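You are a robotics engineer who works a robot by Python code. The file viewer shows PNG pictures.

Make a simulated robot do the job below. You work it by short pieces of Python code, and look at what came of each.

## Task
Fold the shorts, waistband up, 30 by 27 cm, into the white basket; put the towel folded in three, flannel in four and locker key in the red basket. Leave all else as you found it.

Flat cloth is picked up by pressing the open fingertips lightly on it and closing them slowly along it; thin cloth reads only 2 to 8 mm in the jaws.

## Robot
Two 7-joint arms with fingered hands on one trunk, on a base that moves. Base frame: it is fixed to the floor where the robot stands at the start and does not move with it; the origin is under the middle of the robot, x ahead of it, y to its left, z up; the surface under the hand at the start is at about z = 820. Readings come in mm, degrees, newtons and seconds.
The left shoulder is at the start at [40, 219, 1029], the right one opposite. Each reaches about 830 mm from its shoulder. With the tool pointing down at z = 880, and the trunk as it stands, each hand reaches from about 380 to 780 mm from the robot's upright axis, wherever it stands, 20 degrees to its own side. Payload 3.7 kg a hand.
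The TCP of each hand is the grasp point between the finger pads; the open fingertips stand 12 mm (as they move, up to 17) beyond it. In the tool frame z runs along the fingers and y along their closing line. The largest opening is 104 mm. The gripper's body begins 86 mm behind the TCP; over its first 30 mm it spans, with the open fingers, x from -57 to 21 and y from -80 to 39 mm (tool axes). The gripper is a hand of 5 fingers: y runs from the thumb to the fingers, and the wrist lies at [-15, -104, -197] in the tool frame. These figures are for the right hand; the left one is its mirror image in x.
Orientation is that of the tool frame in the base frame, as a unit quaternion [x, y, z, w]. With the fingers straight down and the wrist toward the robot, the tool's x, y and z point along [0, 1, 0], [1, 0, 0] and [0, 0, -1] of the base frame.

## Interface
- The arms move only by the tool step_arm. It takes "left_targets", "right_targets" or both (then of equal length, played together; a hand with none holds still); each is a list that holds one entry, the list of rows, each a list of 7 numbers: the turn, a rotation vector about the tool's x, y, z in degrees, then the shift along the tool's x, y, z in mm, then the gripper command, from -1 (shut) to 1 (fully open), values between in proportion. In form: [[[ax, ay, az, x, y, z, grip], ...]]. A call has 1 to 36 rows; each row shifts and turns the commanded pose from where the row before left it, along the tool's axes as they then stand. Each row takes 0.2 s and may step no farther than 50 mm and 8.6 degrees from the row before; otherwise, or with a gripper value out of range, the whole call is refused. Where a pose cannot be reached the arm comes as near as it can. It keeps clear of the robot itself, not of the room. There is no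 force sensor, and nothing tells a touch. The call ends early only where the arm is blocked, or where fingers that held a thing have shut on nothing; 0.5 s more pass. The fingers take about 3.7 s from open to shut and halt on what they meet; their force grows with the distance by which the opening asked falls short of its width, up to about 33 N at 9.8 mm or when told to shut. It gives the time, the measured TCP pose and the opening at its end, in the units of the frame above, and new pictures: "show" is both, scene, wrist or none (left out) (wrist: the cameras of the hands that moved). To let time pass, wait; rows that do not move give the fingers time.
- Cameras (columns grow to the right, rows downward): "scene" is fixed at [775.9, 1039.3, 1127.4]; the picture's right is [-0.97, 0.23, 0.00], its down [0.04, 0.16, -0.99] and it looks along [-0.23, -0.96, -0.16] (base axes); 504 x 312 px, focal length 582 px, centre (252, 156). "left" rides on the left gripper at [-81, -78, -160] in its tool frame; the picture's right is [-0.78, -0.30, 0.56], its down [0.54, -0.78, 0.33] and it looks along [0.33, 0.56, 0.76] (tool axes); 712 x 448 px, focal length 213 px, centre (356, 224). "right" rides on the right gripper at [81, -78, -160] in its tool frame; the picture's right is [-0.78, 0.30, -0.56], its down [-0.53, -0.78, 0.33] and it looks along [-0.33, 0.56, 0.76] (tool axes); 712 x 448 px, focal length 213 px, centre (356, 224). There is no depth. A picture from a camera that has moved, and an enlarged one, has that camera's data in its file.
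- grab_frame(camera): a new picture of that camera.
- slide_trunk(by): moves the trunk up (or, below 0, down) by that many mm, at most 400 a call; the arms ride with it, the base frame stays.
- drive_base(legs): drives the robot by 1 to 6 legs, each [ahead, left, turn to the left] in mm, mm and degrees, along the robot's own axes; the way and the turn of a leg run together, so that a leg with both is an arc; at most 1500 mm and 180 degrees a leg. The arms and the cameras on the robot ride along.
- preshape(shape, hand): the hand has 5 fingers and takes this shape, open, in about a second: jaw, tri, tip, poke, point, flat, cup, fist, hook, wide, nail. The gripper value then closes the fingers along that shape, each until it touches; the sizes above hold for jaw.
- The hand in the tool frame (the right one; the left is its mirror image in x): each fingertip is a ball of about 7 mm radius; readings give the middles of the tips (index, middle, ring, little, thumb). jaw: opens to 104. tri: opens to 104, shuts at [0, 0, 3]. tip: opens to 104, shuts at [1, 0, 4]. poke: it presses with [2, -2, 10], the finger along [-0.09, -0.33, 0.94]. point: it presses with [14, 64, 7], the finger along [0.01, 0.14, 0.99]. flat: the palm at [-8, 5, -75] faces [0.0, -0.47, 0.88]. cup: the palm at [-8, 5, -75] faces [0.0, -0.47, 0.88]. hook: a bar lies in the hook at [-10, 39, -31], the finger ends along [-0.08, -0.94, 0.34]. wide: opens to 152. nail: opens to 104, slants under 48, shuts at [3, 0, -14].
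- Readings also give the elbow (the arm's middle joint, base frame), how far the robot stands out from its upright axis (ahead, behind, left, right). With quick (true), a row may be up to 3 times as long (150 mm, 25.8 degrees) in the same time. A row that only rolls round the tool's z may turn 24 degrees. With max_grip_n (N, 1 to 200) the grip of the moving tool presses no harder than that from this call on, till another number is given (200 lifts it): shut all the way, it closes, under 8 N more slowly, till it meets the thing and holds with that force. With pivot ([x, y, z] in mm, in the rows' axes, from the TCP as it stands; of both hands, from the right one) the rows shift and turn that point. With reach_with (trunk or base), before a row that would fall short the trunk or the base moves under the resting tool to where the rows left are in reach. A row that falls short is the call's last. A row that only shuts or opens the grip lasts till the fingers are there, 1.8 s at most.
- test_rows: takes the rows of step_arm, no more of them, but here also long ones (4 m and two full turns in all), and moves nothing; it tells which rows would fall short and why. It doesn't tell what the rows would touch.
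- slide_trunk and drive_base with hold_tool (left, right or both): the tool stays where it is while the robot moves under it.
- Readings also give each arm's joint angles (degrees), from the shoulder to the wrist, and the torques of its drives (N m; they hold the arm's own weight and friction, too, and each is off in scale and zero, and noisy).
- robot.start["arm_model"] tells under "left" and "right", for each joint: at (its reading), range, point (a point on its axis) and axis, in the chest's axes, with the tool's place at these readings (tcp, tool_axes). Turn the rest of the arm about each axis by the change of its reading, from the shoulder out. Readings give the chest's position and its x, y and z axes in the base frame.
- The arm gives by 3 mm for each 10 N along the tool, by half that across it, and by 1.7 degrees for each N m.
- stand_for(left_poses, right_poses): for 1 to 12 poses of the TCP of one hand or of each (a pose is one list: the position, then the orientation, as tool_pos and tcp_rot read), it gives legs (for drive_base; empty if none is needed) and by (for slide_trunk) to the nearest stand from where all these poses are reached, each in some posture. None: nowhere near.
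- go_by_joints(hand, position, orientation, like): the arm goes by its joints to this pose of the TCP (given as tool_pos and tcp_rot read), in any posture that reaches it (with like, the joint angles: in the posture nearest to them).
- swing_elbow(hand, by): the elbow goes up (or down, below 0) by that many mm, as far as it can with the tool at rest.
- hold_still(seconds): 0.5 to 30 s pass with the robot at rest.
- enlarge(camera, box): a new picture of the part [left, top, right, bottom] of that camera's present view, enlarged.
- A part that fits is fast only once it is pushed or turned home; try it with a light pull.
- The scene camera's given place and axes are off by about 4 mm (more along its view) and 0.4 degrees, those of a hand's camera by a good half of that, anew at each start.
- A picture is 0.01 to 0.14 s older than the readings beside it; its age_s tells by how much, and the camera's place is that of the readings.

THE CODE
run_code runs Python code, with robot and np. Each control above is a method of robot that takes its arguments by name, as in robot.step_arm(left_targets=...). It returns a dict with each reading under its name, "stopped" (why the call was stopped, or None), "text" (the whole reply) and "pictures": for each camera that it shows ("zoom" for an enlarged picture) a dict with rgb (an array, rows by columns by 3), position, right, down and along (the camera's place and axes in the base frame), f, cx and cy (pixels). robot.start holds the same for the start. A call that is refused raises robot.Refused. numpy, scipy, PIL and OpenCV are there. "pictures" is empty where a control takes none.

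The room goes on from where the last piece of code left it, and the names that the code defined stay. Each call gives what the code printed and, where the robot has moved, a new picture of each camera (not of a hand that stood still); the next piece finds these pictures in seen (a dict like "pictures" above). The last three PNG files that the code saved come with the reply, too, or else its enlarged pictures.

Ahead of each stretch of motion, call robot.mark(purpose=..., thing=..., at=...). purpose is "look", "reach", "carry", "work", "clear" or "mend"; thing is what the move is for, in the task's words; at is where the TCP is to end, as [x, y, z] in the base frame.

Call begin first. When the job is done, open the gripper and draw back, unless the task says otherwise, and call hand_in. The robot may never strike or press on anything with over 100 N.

Request:
begin()

```text
The code runs in /workdir/runs/start0.
time_s: 0.0
left_tool_pos: [493.3, 260.6, 995.9]
left_tcp_rot: [0.705, 0.709, -0.001, 0.002]
left_gripper_width: 103.8
left_shape: jaw
left_fingertips: [[-5.3, 58.1, 3.2], [11.5, 59.1, 3.3], [27.9, 59.6, 0.1], [43.4, 57.1, -19.1], [-0.4, -58.7, 1.9]]
left_joint angles: [88.4, 55.2, -54.9, 108.8, 70.5, -98.1, 46.0]
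left_joint torques: [10.29, 0.38, 6.01, -0.23, -0.51, 0.74, -0.02]
left_elbow: [234.8, 470.2, 1035.1]
right_tool_pos: [454.8, -189.5, 993.5]
right_tcp_rot: [0.71, 0.705, -0.003, 0.001]
right_gripper_width: 103.8
right_shape: jaw
right_fingertips: [[6.5, 57.7, 3.2], [-10.6, 59.4, 4.0], [-27.6, 58.7, 1.0], [-43.0, 57.2, -19.4], [0.0, -58.6, 2.1]]
right_joint angles: [99.8, 50.7, -68.0, 117.9, -105.0, 98.5, -117.0]
right_joint torques: [11.94, -1.64, 5.57, -1.85, -0.72, -0.33, -0.07]
right_elbow: [250.9, -452.7, 1072.8]
trunk travel left (down, up): [-266.0, 205.0]
robot x, y, heading: [-0.8, 0.5, -0.0]
stands out: [570.0, 410.0, 540.0, 520.0]
chest position: [1.5, 0.2, 1028.7]
chest axes: [[1.0, 0.0, -0.0015], [0.0, 1.0, -0.0003], [0.0015, 0.0003, 1.0]]
at 0 s; pictures: scene, right, left
```

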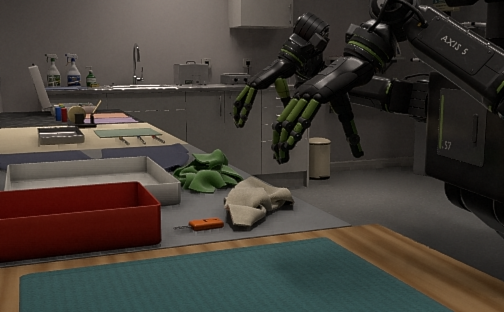

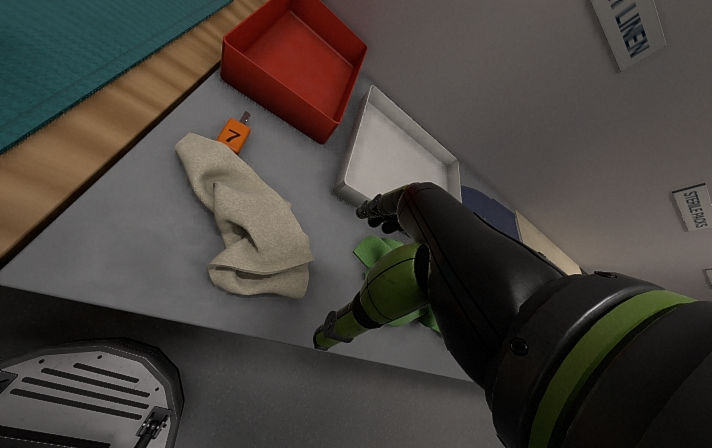

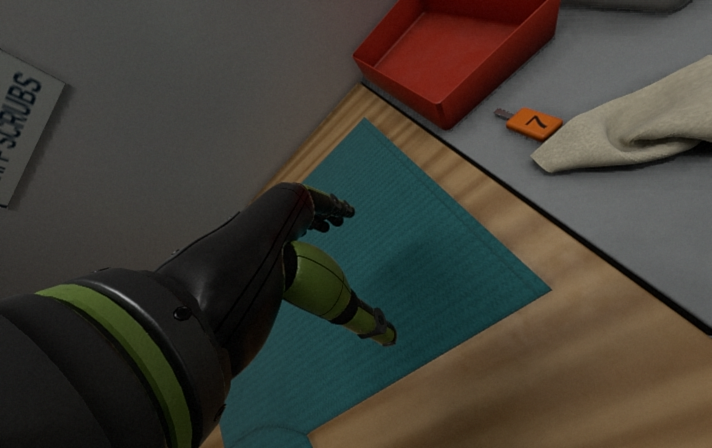

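```python
import numpy as np, cv2
from PIL import Image
print(robot.start.keys())
for k,v in robot.start['pictures'].items():
    print(k, {a:b for a,b in v.items() if a!='rgb'})
print(robot.start['arm_model'])
r=robot.enlarge(camera='scene', box=[0,100,252,256])
r=robot.enlarge(camera='scene', box=[130,130,330,254])
r=robot.enlarge(camera='right', box=[330,150,600,350])
```

```text
dict_keys(['stopped', 'text', 'time_s', 'left_tool_pos', 'left_tcp_rot', 'left_gripper_width', 'left_shape', 'left_fingertips', 'left_joint angles', 'left_joint torques', 'left_elbow', 'right_tool_pos', 'right_tcp_rot', 'right_gripper_width', 'right_shape', 'right_fingertips', 'right_joint angles', 'right_joint torques', 'right_elbow', 'trunk travel left (down, up)', 'robot x, y, heading', 'stands out', 'chest position', 'chest axes', 'pictures', 'arm_model'])
scene {'position': array([ 775.9, 1039.3, 1127.4]), 'right': array([-0.9735,  0.2288,  0.    ]), 'down': array([ 0.0373,  0.1588, -0.9866]), 'along': array([-0.2258, -0.9604, -0.1631]), 'f': 582.2, 'cx': 252.0, 'cy': 156.0, 'age_s': 0.026}
right {'position': array([ 378. , -108.5, 1152.7]), 'right': array([ 0.2925, -0.7753,  0.5598]), 'down': array([-0.782 , -0.5309, -0.3266]), 'along': array([ 0.5504, -0.3422, -0.7616]), 'f': 213.1, 'cx': 356.0, 'cy': 224.0, 'age_s': 0.025}
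left {'position': array([ 416.4,  180.2, 1155.2]), 'right': array([-0.2908, -0.7806, -0.5532]), 'down': array([-0.7793,  0.5287, -0.3365]), 'along': array([ 0.5552,  0.3333, -0.7621]), 'f': 213.1, 'cx': 356.0, 'cy': 224.0, 'age_s': 0.027}
{'left': {'at': [88.38, 55.15, -54.92, 108.83, 70.54, -98.08, 46.01], 'range': [[-66.0, 170.0], [-23.0, 147.0], [-147.0, 147.0], [2.0, 144.0], [-164.0, 164.0], [-115.0, 115.0], [-172.0, 172.0]], 'point': [[38.5, 150.4, 0.7], [38.5, 218.9, 0.7], [92.8, 297.0, -0.7], [233.4, 469.8, 7.1], [292.3, 416.1, 60.2], [385.0, 275.2, 166.0], [418.3, 275.2, 122.2]], 'axis': [[0.0, -1.0, -0.0003], [0.0267, -0.0003, 0.9996], [-0.5712, -0.8207, 0.0151], [0.4496, -0.3282, -0.8307], [-0.4656, 0.7076, -0.5315], [-0.5689, -0.6994, -0.4327], [-0.6058, 0.0005, 0.7956]], 'slides': [False, False, False, False, False, False, False], 'tcp': [490.5, 259.8, -30.7], 'tool_axes': [[-0.0051, 1.0, -0.0045], [1.0, 0.0051, 0.0049], [0.005, -0.0044, -1.0]]}, 'right': {'at': [99.81, 50.68, -68.02, 117.85, -104.96, 98.53, -117.0], 'range': [[-66.0, 170.0], [-23.0, 147.0], [-147.0, 147.0], [2.0, 144.0], [-164.0, 164.0], [-115.0, 115.0], [-172.0, 172.0]], 'point': [[38.5, -150.9, 0.6], [38.5, -219.4, 0.6], [97.9, -293.0, 10.9], [249.3, -453.1, 44.9], [292.3, -378.7, 87.4], [347.3, -203.3, 164.0], [380.4, -203.8, 120.0]], 'axis': [[0.0, -1.0, -0.0003], [0.1718, 0.0002, -0.9851], [0.6242, -0.7737, 0.1087], [-0.4446, -0.2374, 0.8637], [0.2764, 0.8808, 0.3844], [-0.7084, 0.457, -0.5379], [0.6013, -0.0084, -0.799]], 'slides': [False, False, False, False, False, False, False], 'tcp': [451.7, -190.1, -33.4], 'tool_axes': [[0.0077, 1.0, -0.0046], [1.0, -0.0077, -0.0006], [-0.0006, -0.0046, -1.0]]}}
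at 0 s; pictures: 002_zoom.png, 003_zoom.png, 004_zoom.png
```

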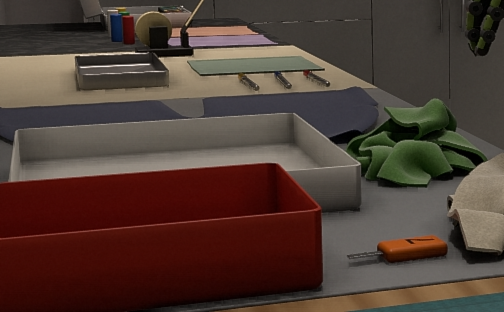

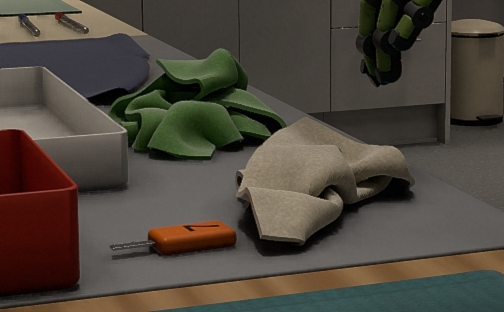

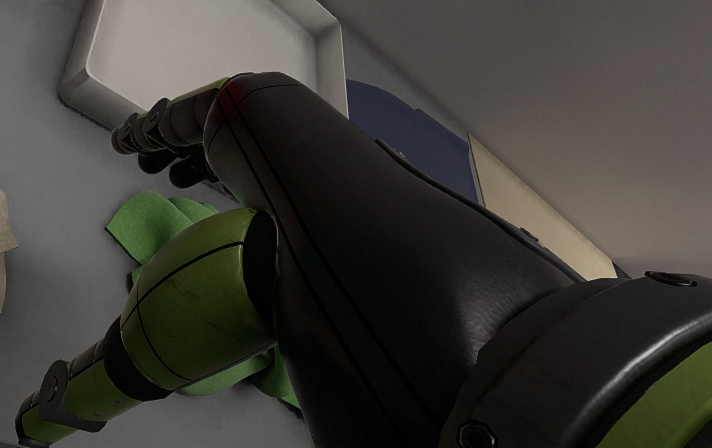

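```python
from scipy.spatial.transform import Rotation as Rot
def ray(p,u,v):
    d=np.array(p['along'])+np.array(p['right'])*(u-p['cx'])/p['f']+np.array(p['down'])*(v-p['cy'])/p['f']
    return np.array(p['position'],float), d/np.linalg.norm(d)
def bp(p,u,v,z=820):
    o,d=ray(p,u,v); return o+d*(z-o[2])/d[2]
def proj(p,P):
    P=np.asarray(P,float); d=P-np.array(p['position'])
    z=d@np.array(p['along'])
    return np.stack([p['cx']+p['f']*(d@np.array(p['right']))/z, p['cy']+p['f']*(d@np.array(p['down']))/z],-1), z
def tri(*obs):
    A=np.zeros((3,3));b=np.zeros(3);R=[]
    for p,u,v in obs:
        o,d=ray(p,u,v);M=np.eye(3)-np.outer(d,d);A+=M;b+=M@o;R.append((o,M))
    X=np.linalg.solve(A,b)
    return X,[round(float(np.linalg.norm(M@(X-o))),1) for o,M in R]
def ortho(p,x0,x1,y0,y1,z=820,s=1.0,name=None,grid=50,gain=1.0):
    # up = +x, left = +y
    xs=np.arange(x1,x0,-1/s); ys=np.arange(y1,y0,-1/s)
    X,Y=np.meshgrid(xs,ys,indexing='ij')
    uv,dz=proj(p,np.stack([X,Y,np.full_like(X,z)],-1))
    uv[dz<=0]=-10
    im=cv2.remap(np.ascontiguousarray(p['rgb']),(uv[...,0]-0.5).astype(np.float32),(uv[...,1]-0.5).astype(np.float32),cv2.INTER_CUBIC)
    im=np.clip(im.astype(float)*gain,0,255).astype(np.uint8)
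    if grid:
        ov=im.copy()
        for x in range(int(np.ceil(x0/grid))*grid,int(x1)+1,grid):
            r=int(round((x1-x)*s)); cv2.line(ov,(0,r),(im.shape[1],r),(255,255,0),1)
        for y in range(int(np.ceil(y0/grid))*grid,int(y1)+1,grid):
            c=int(round((y1-y)*s)); cv2.line(ov,(c,0),(c,im.shape[0]),(255,255,0),1)
        im=cv2.addWeighted(ov,0.25,im,0.75,0)
        g2=grid if grid*s>=45 else grid*2
        for x in range(int(np.ceil(x0/g2))*g2,int(x1)+1,g2):
            r=int(round((x1-x)*s)); cv2.putText(im,str(x),(2,r-2),0,0.4,(255,255,0),1)
        for y in range(int(np.ceil(y0/g2))*g2,int(y1)+1,g2):
            c=int(round((y1-y)*s)); cv2.putText(im,str(y),(c+2,12),0,0.4,(0,255,255),1)
    if name: Image.fromarray(im).save(name)
    return im
S0=robot.start['pictures']
ortho(S0['right'],250,1100,-1100,400,name='o_r.png',s=0.9,gain=1.4)
ortho(S0['left'],250,1100,-400,900,name='o_l.png',s=0.9,gain=1.4)
zs=robot.enlarge(camera='scene', box=[0,90,360,312])['pictures']['zoom']
ortho(zs,250,1200,-1500,400,name='o_s.png',s=0.7,gain=1.4)
```

```text
at 0 s; pictures: o_r.png, o_l.png, o_s.png
```

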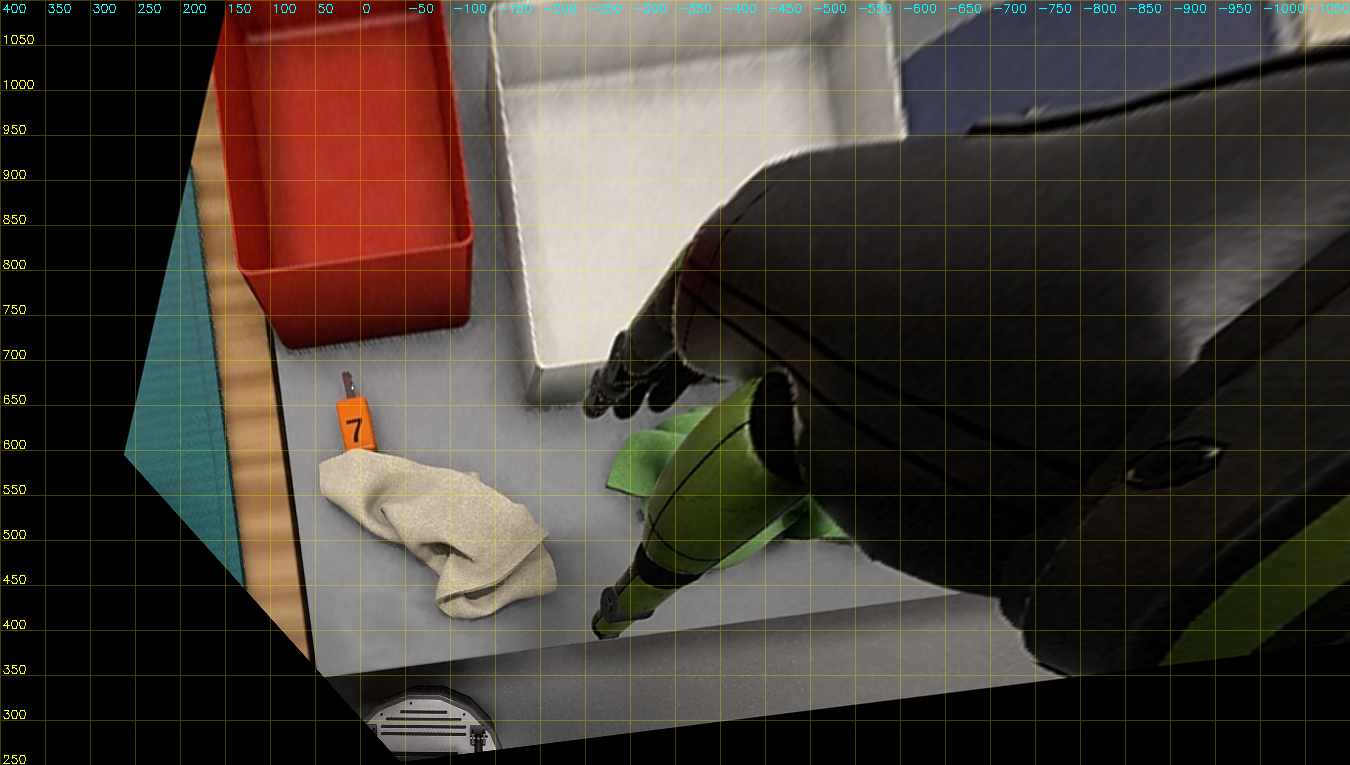

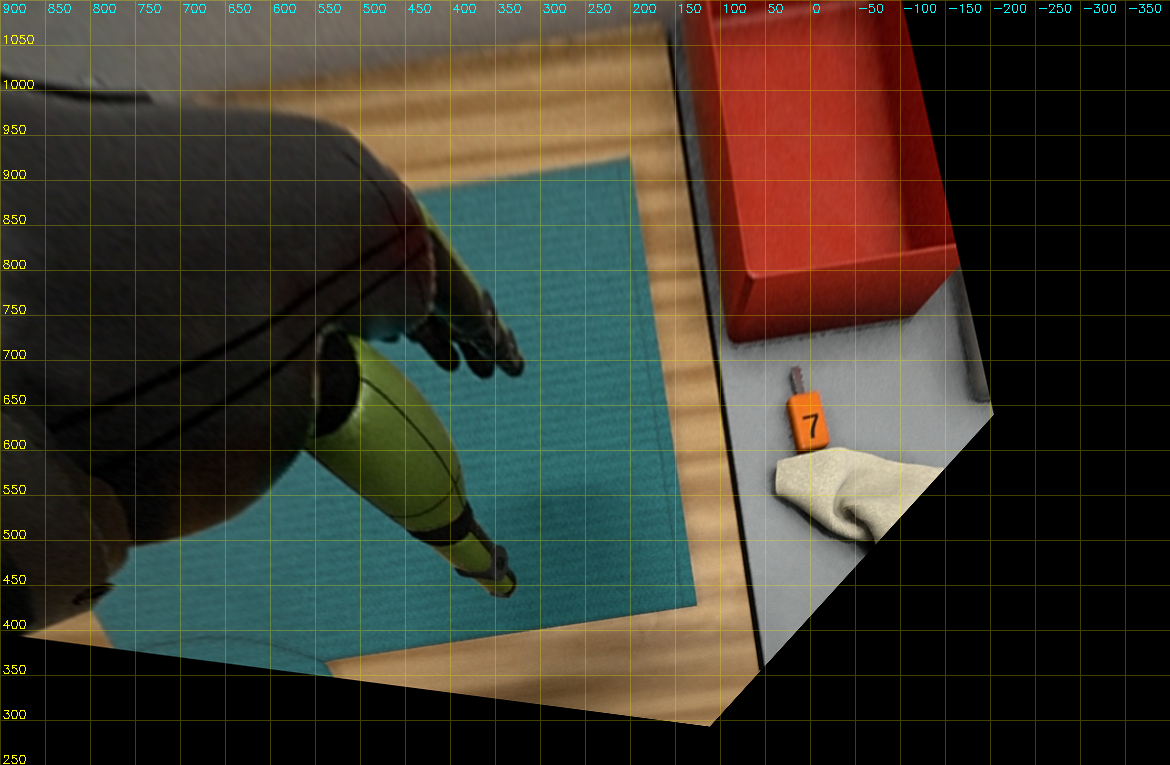

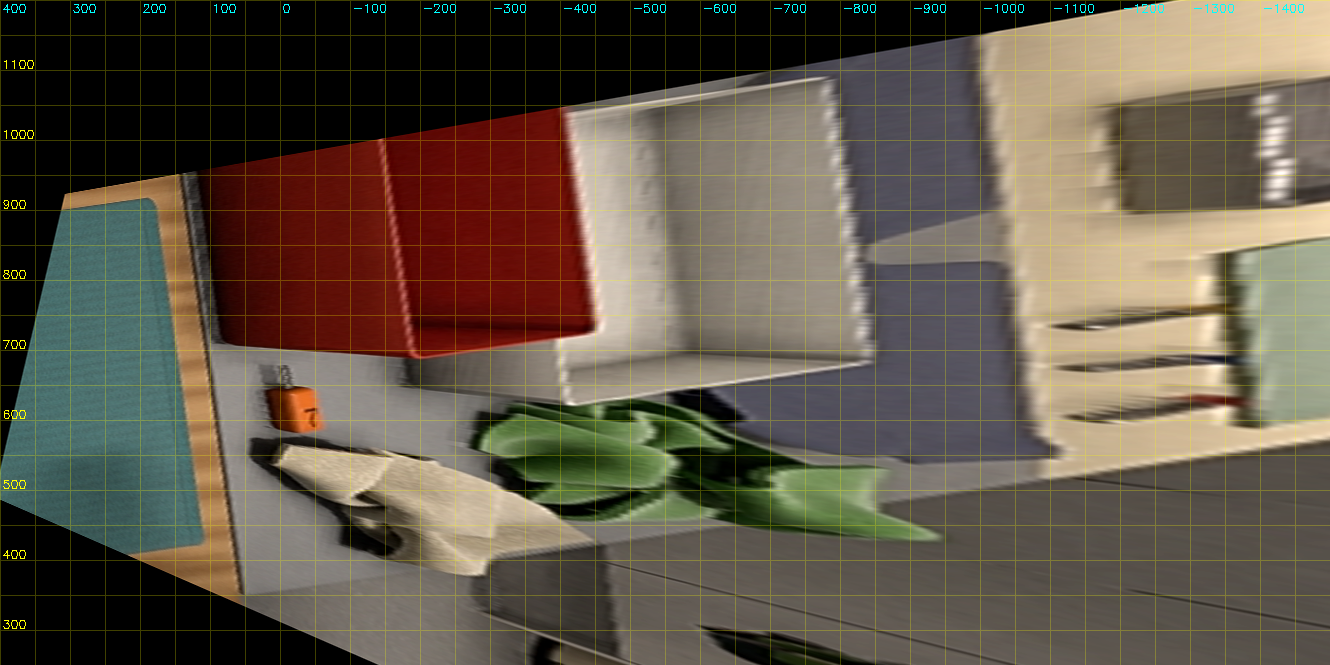

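```python
import time
def zoom(cam,box,name=None,gain=1.0):
    p=robot.enlarge(camera=cam, box=[int(b) for b in box])['pictures']['zoom']
    if name: Image.fromarray(np.clip(p['rgb'].astype(float)*gain,0,255).astype(np.uint8)).save(name)
    return p
z1=zoom('scene',[0,110,210,200],'a.png',1.6)
z2=zoom('right',[0,240,330,448],'b.png',1.6)
z3=zoom('right',[110,100,430,310],'c.png',1.3)
for z in (100,200,300,400): print(z,bp(S0['right'],184,400,z),bp(S0['right'],130,338,z))
print(z1['rgb'].shape,z2['rgb'].shape)
```

```text
100 [ 142.68351314 -218.44358542  100.        ] [255.42949467  26.37063969 100.        ]
200 [ 165.03712641 -207.99962367  200.        ] [267.07293585  13.55876169 200.        ]
300 [ 187.39073968 -197.55566191  300.        ] [278.71637703   0.74688369 300.        ]
400 [ 209.74435294 -187.11170015  400.        ] [290.35981822 -12.06499431 400.        ]
(312, 504, 3) (448, 712, 3)
at 0 s; pictures: a.png, b.png, c.png
```

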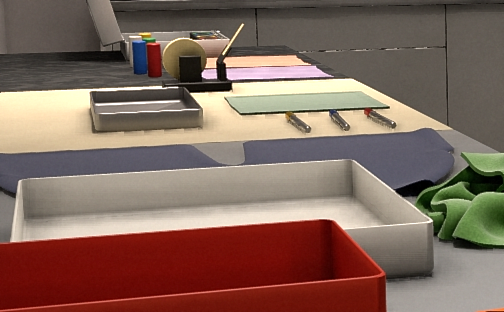

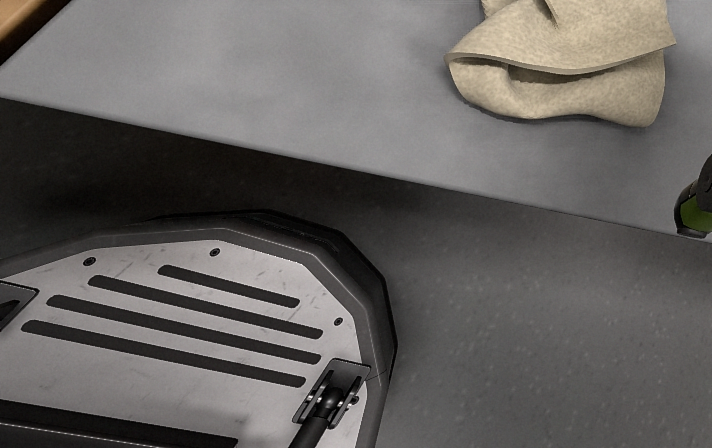

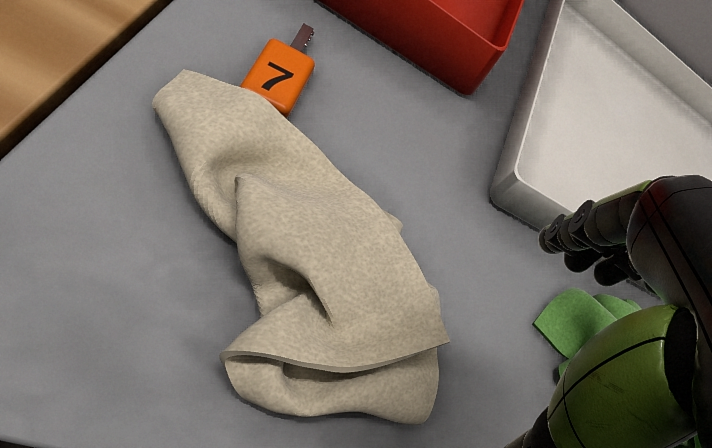

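```python
e1=bp(z2,2,97.5);e2=bp(z2,640,227)
print(e1,e2,np.degrees(np.arctan2(e2[0]-e1[0],-(e2[1]-e1[1]))))
e3=bp(S0['right'],470,381);print(e3,np.degrees(np.arctan2(e3[0]-e1[0],-(e3[1]-e1[1]))))
# left edge of grey table
a=bp(S0['left'],362,84);b=bp(S0['left'],708,334);print(a,b,np.degrees(np.arctan2(a[1]-b[1],a[0]-b[0])))
# torso in the scene picture
sc=S0['scene']
for (u,v) in [(428,110),(427,170),(445,200),(470,225)]:
    o,d=ray(sc,u,v)
    print((u,v),[np.round(o+d*(y-o[1])/d[1]) for y in (120,0,-120)])
z4=zoom('scene',[340,60,504,260],'a.png',2.5)
z5=zoom('right',[430,160,600,290],'b.png',1.5)
```

```text
[347.8865432   39.76861501 820.        ] [ 385.26706845 -238.42828091  820.        ] 7.652834399946107
[ 439.8969325  -652.03645133  820.        ] 7.575903230217528
[1054.14524049  158.50937322  820.        ] [357.0629402  56.3849099 820.       ] 8.334696549905543
(428, 110) [array([ 244.,  120., 1041.]), array([ 174.,    0., 1029.]), array([ 105., -120., 1018.])]
(427, 170) [array([240., 120., 934.]), array([170.,   0., 909.]), array([ 100., -120.,  883.])]
(445, 200) [array([201., 120., 877.]), array([126.,   0., 844.]), array([  51., -120.,  812.])]
(470, 225) [array([147., 120., 827.]), array([ 64.,   0., 787.]), array([ -18., -120.,  748.])]
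at 0 s; pictures: a.png, b.png
```

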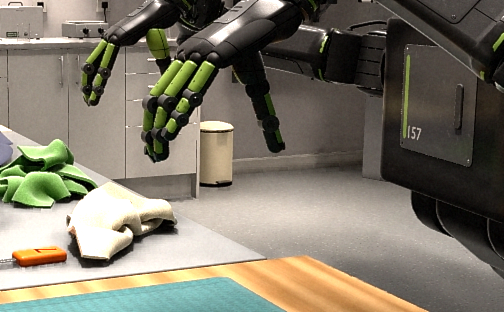

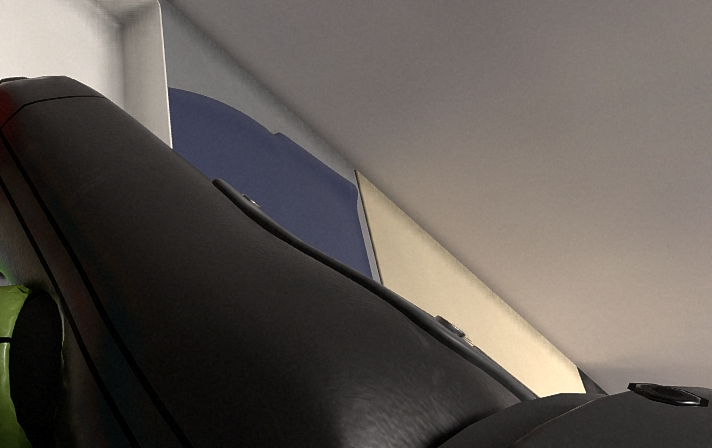

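```python
TH=np.radians(7.65); O=np.array([346.0,55.0])
EU=np.array([np.cos(TH),np.sin(TH),0]); EW=np.array([-np.sin(TH),np.cos(TH),0]); EZ=np.array([0,0,1.])
RT=np.stack([EU,EW,EZ],1)
O3=np.array([O[0],O[1],0])
def T2B(p): return O3+np.asarray(p,float)@RT.T
def B2T(p): return (np.asarray(p,float)-O3)@RT
def camT(p):
    q=dict(p); q['position']=B2T(p['position'])
    for k in('right','down','along'): q[k]=np.array(p[k])@RT
    return q
ST=robot.start
def upd(r):
    global ST
    ST=r
    if r.get('stopped'): print('STOPPED:',r['stopped'])
    return r
def baseT():
    x,y,h=ST['robot x, y, heading']; p=B2T([x,y,0]); return np.array([p[0],p[1],h-np.degrees(TH)])
def leg_to(u,w,h=0,frm=None):
    b=baseT() if frm is None else np.array(frm,float)
    d=np.array([u,w])-b[:2]; t=np.radians(h-b[2]); a=np.radians(b[2])+t/2
    c,s=np.cos(a),np.sin(a); k=np.sinc(t/2/np.pi)
    return [float((c*d[0]+s*d[1])/k),float((-s*d[0]+c*d[1])/k),float(np.degrees(t))]
print(baseT(),leg_to(-420,-850))
robot.mark(purpose='reach',thing='shorts',at=[float(v) for v in T2B([60,-850,995])])
r=upd(robot.drive_base(legs=[leg_to(-420,-850)]))
print(r['text']); print(baseT())
```

```text
[-350.96850534   -7.84845603   -7.65      ] [-12.707848844119143, -845.5085504704476, 7.650000000000001]
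time_s: 5.0
left_tool_pos: [499.4, -513.8, 996.2]
left_tcp_rot: [0.651, 0.759, -0.001, 0.003]
left_gripper_width: 103.8
left_shape: jaw
left_fingertips: [[-5.3, 58.1, 3.2], [11.5, 59.1, 3.3], [27.9, 59.6, 0.1], [43.4, 57.1, -19.1], [-0.4, -58.7, 1.9]]
left_joint angles: [88.4, 55.1, -54.9, 108.8, 70.6, -98.1, 46.0]
left_joint torques: [10.32, -0.1, 5.4, -0.21, -0.49, 0.68, -0.04]
left_elbow: [213.0, -344.0, 1036.1]
right_tool_pos: [526.5, -964.5, 993.5]
right_tcp_rot: [0.657, 0.754, -0.004, 0.0]
right_gripper_width: 103.8
right_shape: jaw
right_fingertips: [[6.5, 57.7, 3.2], [-10.6, 59.4, 4.0], [-27.6, 58.7, 1.0], [-43.0, 57.2, -19.4], [0.0, -58.6, 2.1]]
right_joint angles: [99.8, 50.7, -68.0, 117.8, -104.9, 98.6, -117.0]
right_joint torques: [12.06, -1.35, 5.93, -1.82, -0.77, -0.37, -0.05]
right_elbow: [364.0, -1254.1, 1074.0]
trunk travel left (down, up): [-266.0, 205.0]
robot x, y, heading: [52.4, -843.5, 8.6]
stands out: [570.0, 410.0, 540.0, 520.0]
chest position: [50.8, -842.8, 1028.8]
chest axes: [[0.9893, 0.1458, -0.0015], [-0.1458, 0.9893, 0.0], [0.0015, 0.0002, 1.0]]
[-410.59640849 -851.41869802    0.95      ]
at 5 s; pictures: scene, right, left
```

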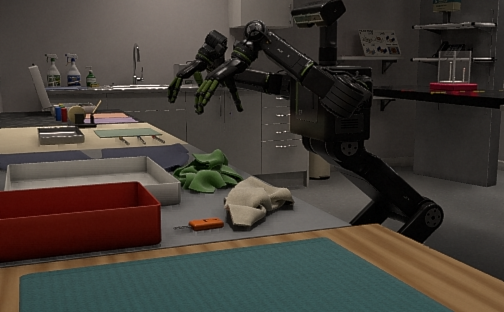

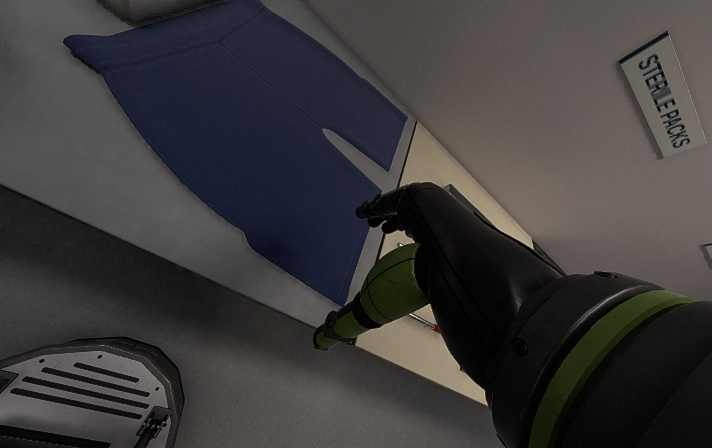

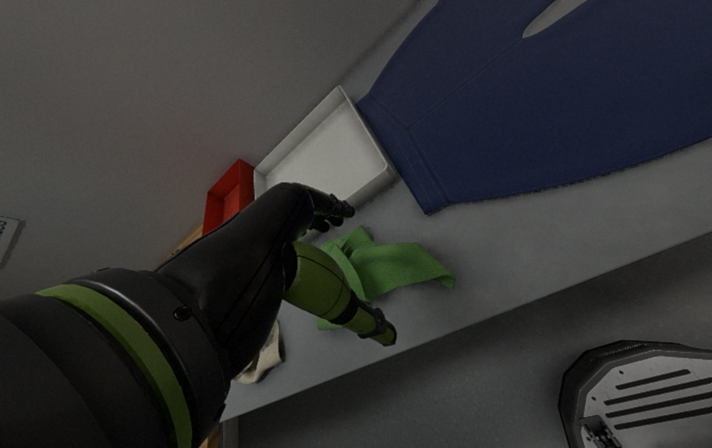

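```python
S1=dict(seen)
pr=camT(seen['right']);pl=camT(seen['left'])
ortho(pr,-50,780,-1300,-450,name='o_r.png',s=1.2,gain=2.0)
ortho(pl,-50,780,-1150,-100,name='o_l.png',s=1.2,gain=2.2)
z=zoom('left',[180,330,420,448],'a.png',3)
```

```text
at 5 s; pictures: o_r.png, o_l.png, a.png
```

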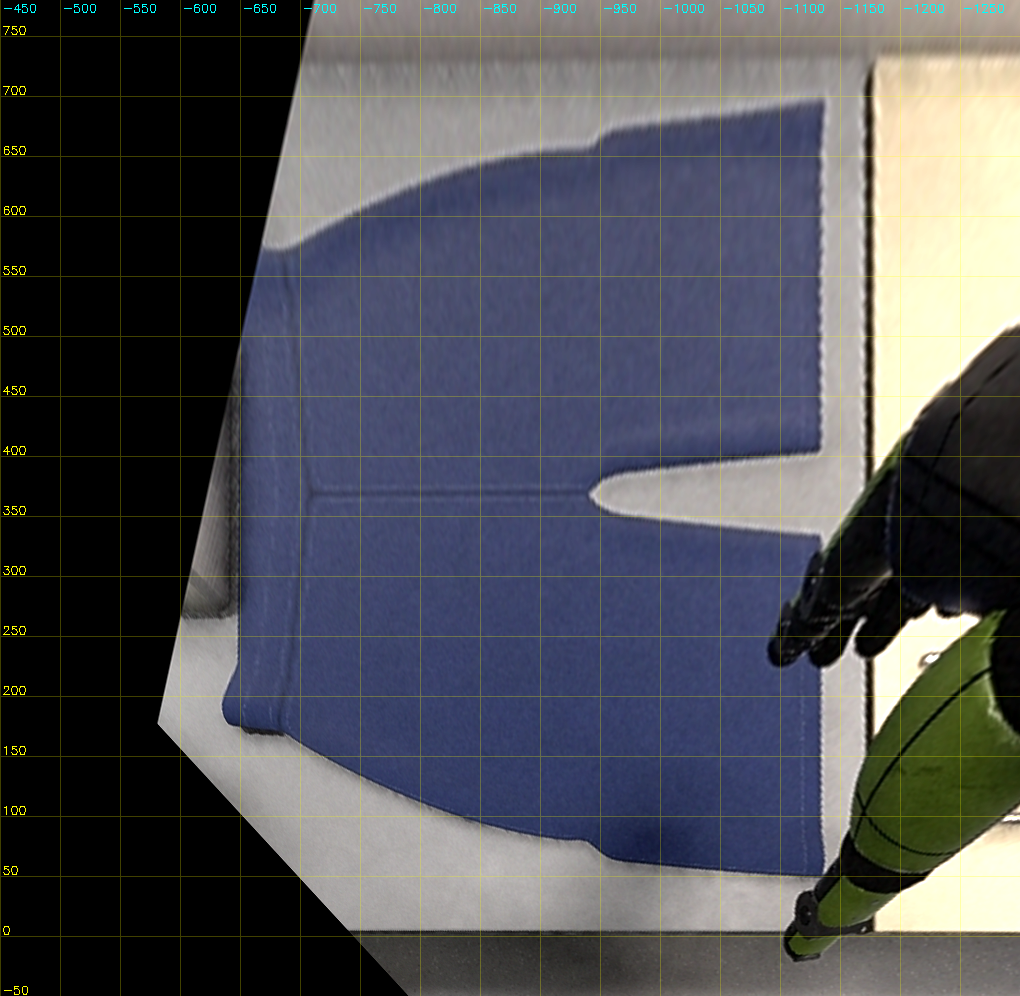

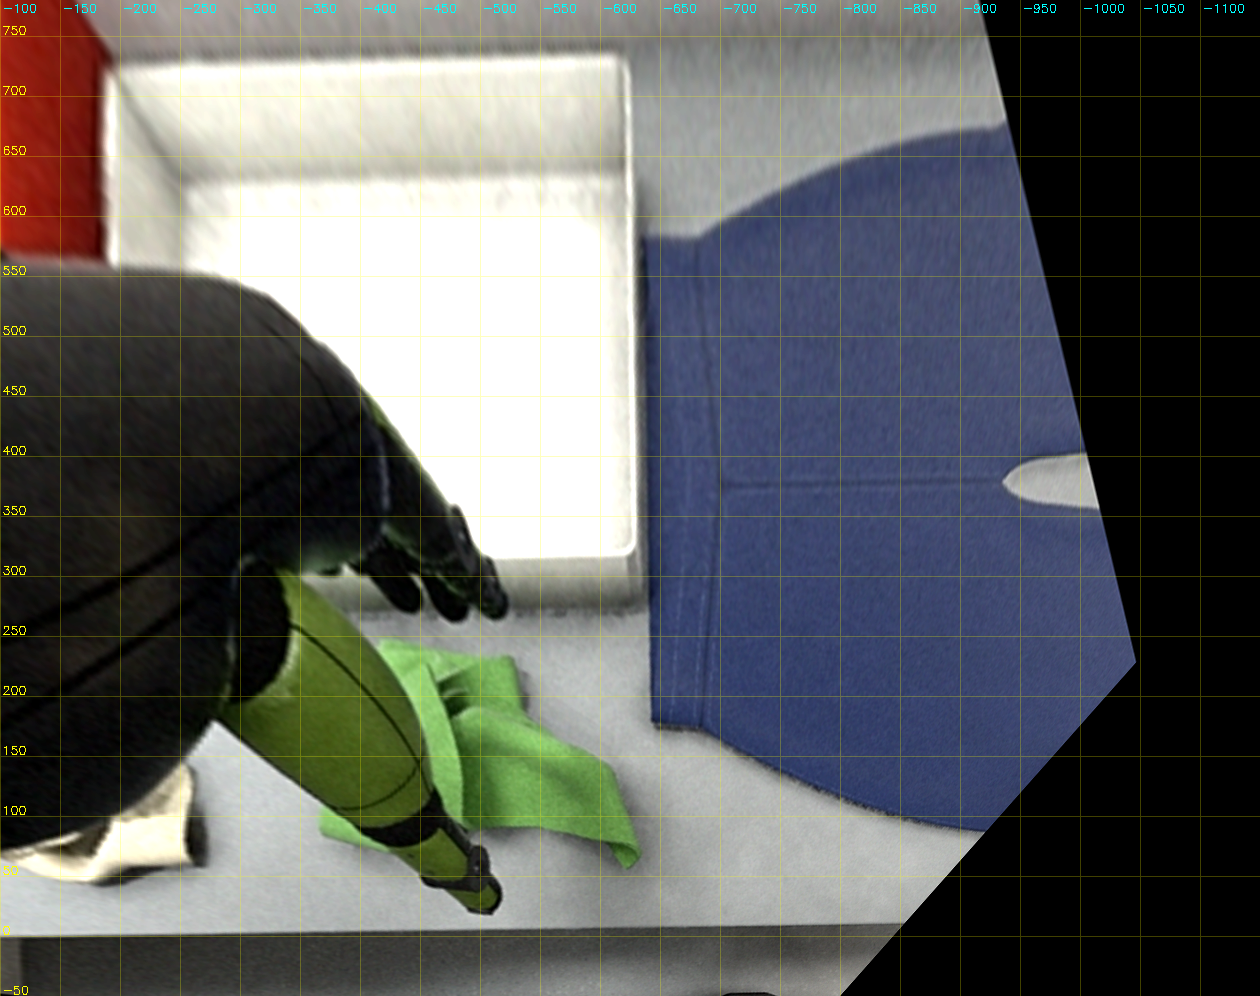

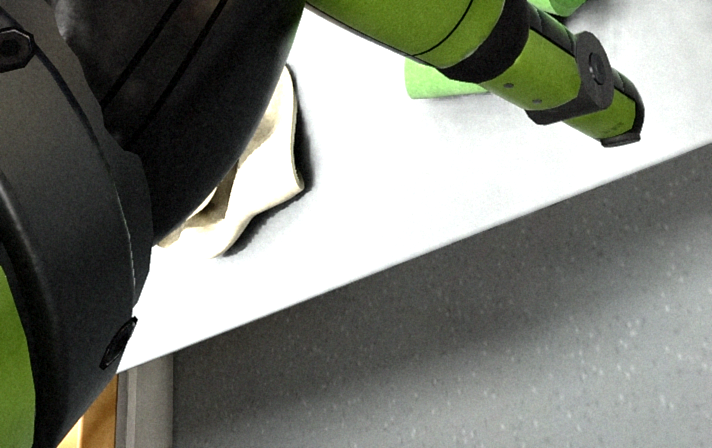

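```python
z=zoom('right',[50,10,170,86],'a.png',3)
z=zoom('right',[220,200,400,320],'b.png',3)
z=zoom('right',[0,170,500,448],'c.png',3.5)
print(pr['position'],pl['position'])
```

```text
[ -34.47197787 -954.5063922  1152.8       ] [ 3.55181184e-01 -6.65167440e+02  1.15570000e+03]
at 5 s; pictures: a.png, b.png, c.png
```

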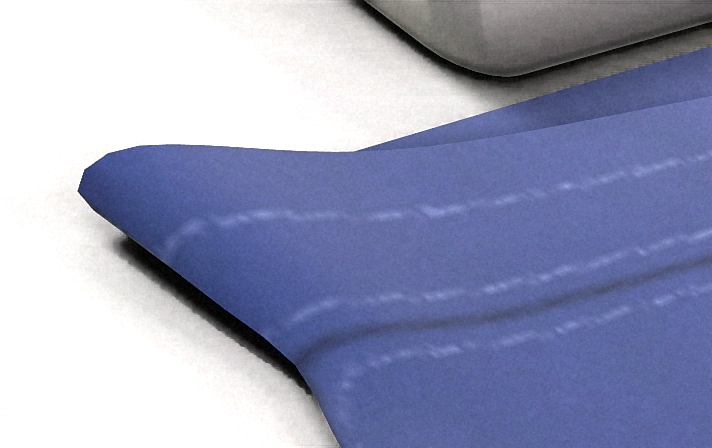

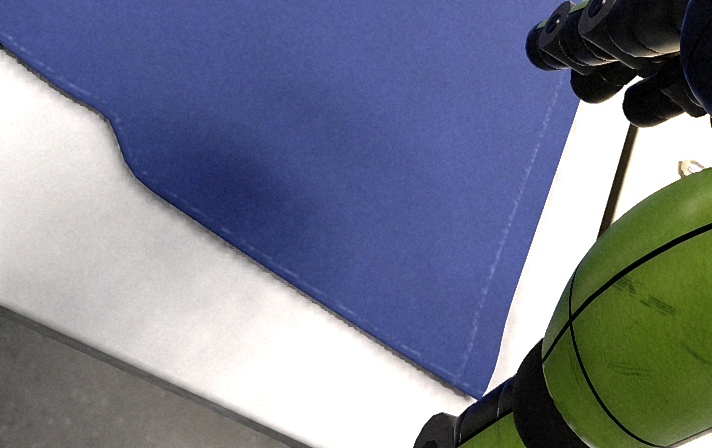

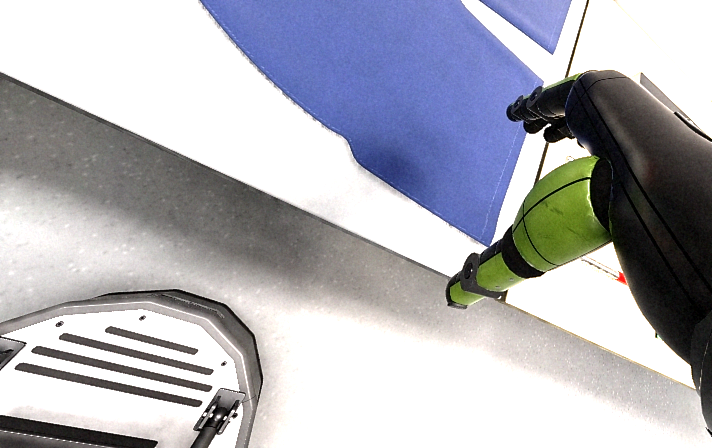

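```python
z6=zoom('scene',[250,60,500,260],'a.png',2.5)
z7=zoom('left',[300,190,480,340],'b.png',2.2)
z8=zoom('left',[400,230,712,448],'c.png',3)
sT=camT(z6)
for (u,v) in [(100,130),(130,170),(190,220),(205,260),(225,250),(250,225)]:
    o,d=ray(sT,u,v); print((u,v),np.round(o+d*(-850-o[1])/d[1]-[-410,0,0]))
```

```text
(100, 130) [ 317. -850.  858.]
(130, 170) [ 249. -850.  768.]
(190, 220) [ 105. -850.  646.]
(205, 260) [  66. -850.  550.]
(225, 250) [  16. -850.  568.]
(250, 225) [ -47. -850.  621.]
at 5 s; pictures: a.png, b.png, c.png
```

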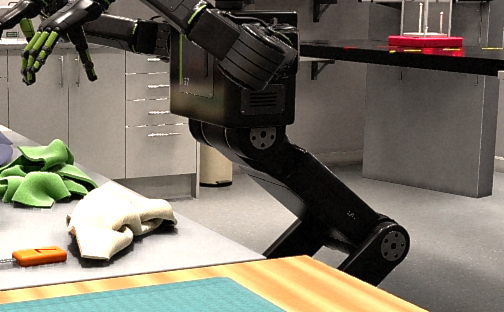

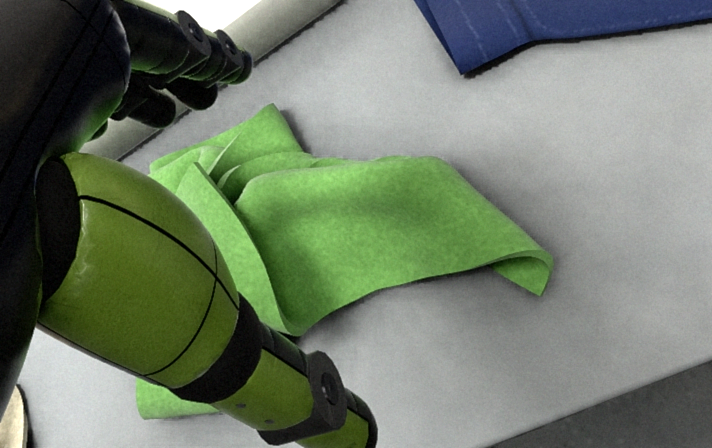

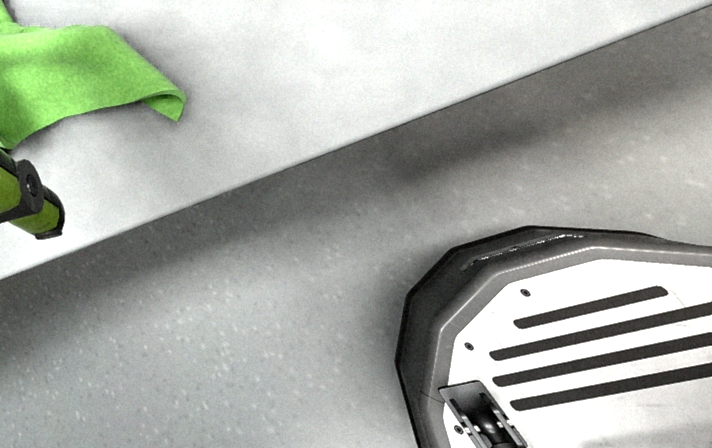

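```python
from scipy.optimize import least_squares
from scipy.spatial.transform import Slerp
AM=robot.start['arm_model']
def fk(side,q,full=False):
    m=AM[side]; R=np.eye(3); t=np.zeros(3); pts=[]
    for i in range(7):
        a=np.array(m['axis'][i]);a=a/np.linalg.norm(a);p=np.array(m['point'][i])
        pts.append(R@p+t)
        Ri=Rot.from_rotvec(a*np.radians(q[i]-m['at'][i])).as_matrix()
        t=t+R@(p-Ri@p); R=R@Ri
    P=R@np.array(m['tcp'])+t; Rt=R@np.array(m['tool_axes']).T
    return (P,Rt,pts) if full else (P,Rt)
def ik(side,P,R,q0=None,margin=3,reg=0.02):
    m=AM[side]; lo=np.array(m['range'])[:,0]+margin; hi=np.array(m['range'])[:,1]-margin
    q0=np.clip(np.array(ST[side+'_joint angles'] if q0 is None else q0,float),lo+.1,hi-.1)
    def f(q):
        p,r=fk(side,q); return np.r_[p-P,np.degrees(Rot.from_matrix(r@R.T).as_rotvec())*3,reg*(q-q0)]
    s=least_squares(f,q0,bounds=(lo,hi),max_nfev=60)
    e=f(s.x); return s.x,np.linalg.norm(e[:3]),np.linalg.norm(e[3:6])/3
R0=np.array([[0,1,0],[1,0,0],[0,0,-1.]]).T
def ori(yaw=0,pitch=0,roll=0):
    # table frame; yaw about vertical (ccw), pitch>0: fingers point toward their own (finger) side, roll>0 about the closing line
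    return Rot.from_euler('z',yaw,degrees=True).as_matrix()@Rot.from_euler('y',-pitch,degrees=True).as_matrix()@Rot.from_euler('x',roll,degrees=True).as_matrix()@R0
def reach(side,P,R,base,zc=1029,q0=None):
    Rb=Rot.from_euler('z',base[2],degrees=True).as_matrix()
    return ik(side,Rb.T@(np.array(P,float)-[base[0]+1.5,base[1],zc]),Rb.T@R,q0)
def meas(side):
    return B2T(ST[side+'_tool_pos']), RT.T@Rot.from_quat(ST[side+'_tcp_rot']).as_matrix()
def tips(side):
    P,R=meas(side); return P+np.array(ST[side+'_fingertips'])@R.T
def camR(p,st):
    x,y,h=st['robot x, y, heading']; Rb=Rot.from_euler('z',h,degrees=True).as_matrix(); q=dict(p)
    q['position']=(np.array(p['position'])-[x,y,0])@Rb
    for k in('right','down','along'): q[k]=np.array(p[k])@Rb
    return q
print('chest corner',tri((camR(z4,robot.start),381,180),(camR(z6,ST),170,113)))
print('waist joint',tri((camR(z4,robot.start),411,205),(camR(z6,ST),189,128)))
for bu in (-200,-160,-130,-100):
  for side,P in (('right',[665,-1095,830]),('right',[640,-1095,830]),('left',[545,-700,830])):
    for pit in (0,10,20):
        q,e,er=reach(side,P,ori(0,pit),[bu,-870,0]); print(bu,side,P,pit,round(e,1),round(er,1),np.round(q))
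```

```text
chest corner (array([  85.46302776, -152.45484119,  865.15877619]), [1.2, 1.2])
waist joint (array([  45.58873535, -132.79618555,  829.9151314 ]), [1.6, 1.6])
-200 right [665, -1095, 830] 0 57.6 17.0 [  87.    5.  -98.    9.  -91.   33. -169.]
-200 right [665, -1095, 830] 10 45.8 11.8 [  86.    5.  -98.    8.  -93.   26. -169.]
-200 right [665, -1095, 830] 20 34.6 7.3 [  83.    5.  -89.    8. -102.   20. -169.]
-200 right [640, -1095, 830] 0 42.1 13.5 [  88.    6.  -98.   10.  -91.   37. -169.]
-200 right [640, -1095, 830] 10 29.2 8.4 [  87.    6.  -98.   10.  -92.   30. -169.]
-200 right [640, -1095, 830] 20 16.4 4.0 [  85.    6.  -97.   10.  -94.   23. -169.]
-200 left [545, -700, 830] 0 0.1 0.0 [ 85.   9. -68.  28.  57. -60.  19.]
-200 left [545, -700, 830] 10 0.0 0.0 [ 79.  19. -70.  50.  47. -55.  35.]
-200 left [545, -700, 830] 20 0.0 0.0 [ 75.  25. -69.  62.  33. -50.  47.]
-160 right [665, -1095, 830] 0 33.6 11.4 [  88.    6.  -98.   11.  -91.   39. -169.]
-160 right [665, -1095, 830] 10 20.1 6.2 [  87.    7.  -98.   11.  -91.   33. -169.]
-160 right [665, -1095, 830] 20 6.6 1.8 [  85.    7.  -96.   11.  -94.   26. -169.]
-160 right [640, -1095, 830] 0 20.6 7.6 [  89.    8.  -98.   13.  -91.   44. -169.]
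-160 right [640, -1095, 830] 10 6.7 2.4 [  88.    9.  -97.   15.  -92.   38. -169.]
-160 right [640, -1095, 830] 20 0.0 0.0 [  83.   17.  -81.   33. -122.   34. -153.]
-160 left [545, -700, 830] 0 0.0 0.0 [ 81.  21. -69.  54.  53. -67.  33.]
-160 left [545, -700, 830] 10 0.0 0.0 [ 76.  27. -69.  68.  43. -62.  43.]
-160 left [545, -700, 830] 20 0.0 0.0 [ 71.  31. -68.  77.  30. -57.  52.]
-130 right [665, -1095, 830] 0 18.2 6.8 [  89.    8.  -98.   14.  -91.   45. -169.]
-130 right [665, -1095, 830] 10 4.3 1.6 [  88.    9.  -96.   15.  -93.   39. -169.]
-130 right [665, -1095, 830] 20 0.0 0.0 [  82.   19.  -81.   37. -125.   35. -150.]
-130 right [640, -1095, 830] 0 7.2 2.9 [  90.   10.  -96.   17.  -91.   49. -169.]
-130 right [640, -1095, 830] 10 0.0 0.0 [  84.   19.  -78.   35. -118.   47. -158.]
-130 right [640, -1095, 830] 20 0.0 0.0 [  81.   27.  -82.   51. -132.   39. -139.]
-130 left [545, -700, 830] 0 0.0 0.0 [ 79.  26. -69.  67.  51. -71.  39.]
-130 left [545, -700, 830] 10 0.0 0.0 [ 74.  31. -69.  78.  41. -66.  47.]
-130 left [545, -700, 830] 20 0.0 0.0 [ 69.  35. -68.  86.  28. -61.  56.]
-100 right [665, -1095, 830] 0 5.1 2.1 [  90.   10.  -96.   18.  -91.   50. -169.]
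-100 right [665, -1095, 830] 10 0.0 0.0 [  84.   20.  -78.   39. -119.   47. -155.]
-100 right [665, -1095, 830] 20 0.0 0.0 [  81.   28.  -81.   54. -133.   40. -138.]
-100 right [640, -1095, 830] 0 0.0 0.0 [  86.   18.  -76.   33. -113.   58. -162.]
-100 right [640, -1095, 830] 10 0.0 0.0 [  83.   27.  -80.   53. -123.   50. -147.]
-100 right [640, -1095, 830] 20 0.0 0.0 [  80.   33.  -81.   65. -138.   44. -132.]
-100 left [545, -700, 830] 0 0.0 0.0 [ 77.  31. -68.  77.  50. -74.  44.]
-100 left [545, -700, 830] 10 0.0 0.0 [ 73.  35. -68.  87.  40. -69.  51.]
-100 left [545, -700, 830] 20 0.0 0.0 [ 68.  38. -67.  95.  27. -65.  59.]
at 5 s; pictures: none, as the robot has not moved
```

```python
GR={'left':1.0,'right':1.0}
def g_of(wd): return float(np.clip(wd/52.0-1,-1,1))
def build(side,wps,start=None,step=40,rstep=7.5,ns=None):
    """wps: list of (P,R,grip) in the table frame; returns rows"""
    P,R=meas(side) if start is None else start; g=GR[side]; rows=[]
    for k,(P1,R1,g1) in enumerate(wps):
        P1=np.array(P1,float); n=ns[k]
        sl=Slerp([0,1],Rot.from_matrix([R,R1])); P0=P.copy(); g0=g
        for i in range(1,n+1):
            Pn=P0+(P1-P0)*i/n; Rn=sl(i/n).as_matrix(); g=g0+(g1-g0)*i/n
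            rows.append([float(x) for x in np.r_[np.degrees(Rot.from_matrix(R.T@Rn).as_rotvec()),R.T@(Pn-P),np.clip(g,-1,1)]])
            P,R=Pn,Rn
    return rows
CMD={}
def plan(L=None,Rr=None,step=40,rstep=7.5,ns=None,frm='meas'):
    W={s:w for s,w in(('left',L),('right',Rr)) if w}
    st={s:(meas(s) if frm=='meas' or s not in CMD else CMD[s]) for s in W}
    K=len(next(iter(W.values())))
    need=[1]*K
    for s,w in W.items():
        P,R=st[s]
        for k,(P1,R1,g1) in enumerate(w):
            need[k]=max(need[k],int(np.ceil(np.linalg.norm(np.array(P1)-P)/step-1e-6)),int(np.ceil(np.degrees(Rot.from_matrix(R.T@R1).magnitude())/rstep-1e-6)))
            P,R=np.array(P1,float),R1
    if ns: need=[max(a,b) for a,b in zip(need,ns)]
    return {s+'_targets':[build(s,w,st[s],ns=need)] for s,w in W.items()},W
def report(sides=('left','right')):
    for s in sides:
        P,R=meas(s); e=''
        if s in CMD: e=' err %s %.1fdeg'%(np.round(P-CMD[s][0],1),np.degrees(Rot.from_matrix(R.T@CMD[s][1]).magnitude()))
        print(s,np.round(P,1),'w',ST[s+'_gripper_width'],e,'q',np.round(ST[s+'_joint angles']).astype(int).tolist())
    print('t',ST['time_s'],'base',np.round(baseT(),1),'chest z',ST['chest position'][2])
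def move(L=None,Rr=None,step=40,rstep=7.5,ns=None,frm='meas',test=False,show='none',**kw):
    a,W=plan(L,Rr,step,rstep,ns,frm)
    if test:
        t=robot.test_rows(**a)['text']; print(len(next(iter(a.values()))[0]),'rows:',t); return t
    r=upd(robot.step_arm(show=show,**a,**kw))
    for s,w in W.items(): CMD[s]=(np.array(w[-1][0],float),w[-1][1]); GR[s]=w[-1][2]
    report(tuple(W)); return r
def mark(purpose,thing,P): robot.mark(purpose=purpose,thing=thing,at=[float(v) for v in T2B(P)])
report()
tg=[([5,-1030,905],ori(0,25),g_of(64))]
move(Rr=tg,test=True)
```

```text
left [  76.3 -584.2  996.2] w 103.8  q [88, 55, -55, 109, 71, -98, 46]
right [   43.2 -1034.5   993.5] w 103.8  q [100, 51, -68, 118, -105, 99, -117]
t 5.0 base [-410.6 -851.4    0.9] chest z 1028.8
4 rows: right hand would fall short: row 4 (row 4: joint 4 at its end (1 is at the shoulder); short by 23.0 mm and 6.0 degrees; the last pose is in reach with the trunk moved by -100.0 mm; with reach_with the robot looks for a place from which the rows are in reach)
right fingertips at the last pose, as now bent (base frame): [[540.0, -952.0, 928.0], [543.0, -969.0, 927.0], [544.0, -986.0, 931.0], [536.0, -1002.0, 947.0], [435.0, -972.0, 879.0]]
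at 5 s; pictures: scene
```

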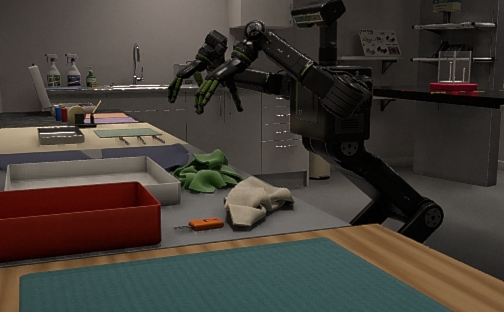

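```python
for P,p in (([15,-1060,890],20),([20,-1080,890],25),([10,-1100,890],20),([0,-1080,880],15)):
    R=ori(0,p); print(P,p,'cam',np.round(np.array(P)+R@[81,-78,-160]))
    move(Rr=[(P,R,g_of(64))],test=True)
```

```text
[15, -1060, 890] 20 cam [-113. -979. 1014.]
3 rows: right hand would fall short: row 3 (row 3: joint 4 at its end (1 is at the shoulder); short by 10.0 mm and 2.0 degrees; the last pose is in reach with the trunk moved by -50.0 mm; with reach_with the robot looks for a place from which the rows are in reach)
right fingertips at the last pose, as now bent (base frame): [[556.0, -980.0, 908.0], [559.0, -997.0, 908.0], [560.0, -1014.0, 911.0], [554.0, -1030.0, 928.0], [447.0, -1001.0, 869.0]]
[20, -1080, 890] 25 cam [-118. -999. 1002.]
4 rows: right hand would fall short: row 4 (row 4: joint 4 at its end (1 is at the shoulder); short by 18.0 mm and 4.0 degrees; the last pose is in reach with the trunk moved by -100.0 mm; with reach_with the robot looks for a place from which the rows are in reach)
right fingertips at the last pose, as now bent (base frame): [[561.0, -1000.0, 913.0], [565.0, -1016.0, 912.0], [566.0, -1033.0, 916.0], [558.0, -1050.0, 932.0], [457.0, -1020.0, 864.0]]
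[10, -1100, 890] 20 cam [ -118. -1019.  1014.]
4 rows: right hand would fall short: row 4 (row 4: joint 4 at its end (1 is at the shoulder); short by 11.0 mm and 2.0 degrees; the last pose is in reach with the trunk moved by -50.0 mm; with reach_with the robot looks for a place from which the rows are in reach)
right fingertips at the last pose, as now bent (base frame): [[556.0, -1021.0, 908.0], [559.0, -1037.0, 908.0], [560.0, -1054.0, 911.0], [554.0, -1070.0, 928.0], [447.0, -1041.0, 869.0]]
[0, -1080, 880] 15 cam [-117. -999. 1014.]
4 rows: right hand would fall short: row 4 (row 4: joint 4 at its end (1 is at the shoulder); short by 10.0 mm and 1.0 degrees; the last pose is in reach with the trunk moved by -50.0 mm; with reach_with the robot looks for a place from which the rows are in reach)
right fingertips at the last pose, as now bent (base frame): [[545.0, -1002.0, 893.0], [548.0, -1019.0, 893.0], [549.0, -1035.0, 896.0], [545.0, -1051.0, 914.0], [433.0, -1023.0, 864.0]]
at 5 s; pictures: scene
```

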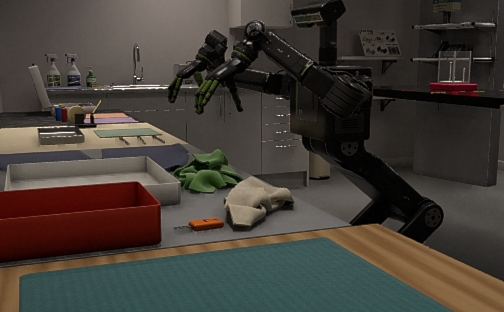

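```python
tg=[([12,-1070,875],ori(0,10),g_of(64))]
t=move(Rr=tg,test=True,ns=[7])
if 'fall short' not in t:
    mark('look','space under the table',tg[0][0])
    r=move(Rr=tg,ns=[7]); print(r['right_fingertips'])
    z=zoom('right',[0,0,712,448],'a.png',3)
```

```text
7 rows: every row is in reach
right fingertips at the last pose, as now bent (base frame): [[556.0, -990.0, 883.0], [559.0, -1007.0, 882.0], [561.0, -1024.0, 886.0], [558.0, -1039.0, 905.0], [442.0, -1012.0, 864.0]]
right [   11.5 -1070.    875.3] w 58.0  err [-0.5 -0.   0.3] 0.2deg q [81, 69, -75, 140, -131, 82, -108]
t 6.8 base [-410.6 -851.5    0.9] chest z 1028.8
[[6.3, 36.3, 4.0], [-10.5, 39.4, 3.9], [-26.5, 39.4, -0.1], [-42.7, 41.8, -13.1], [0.0, -33.0, 3.4]]
at 7 s; pictures: scene, right, a.png
```

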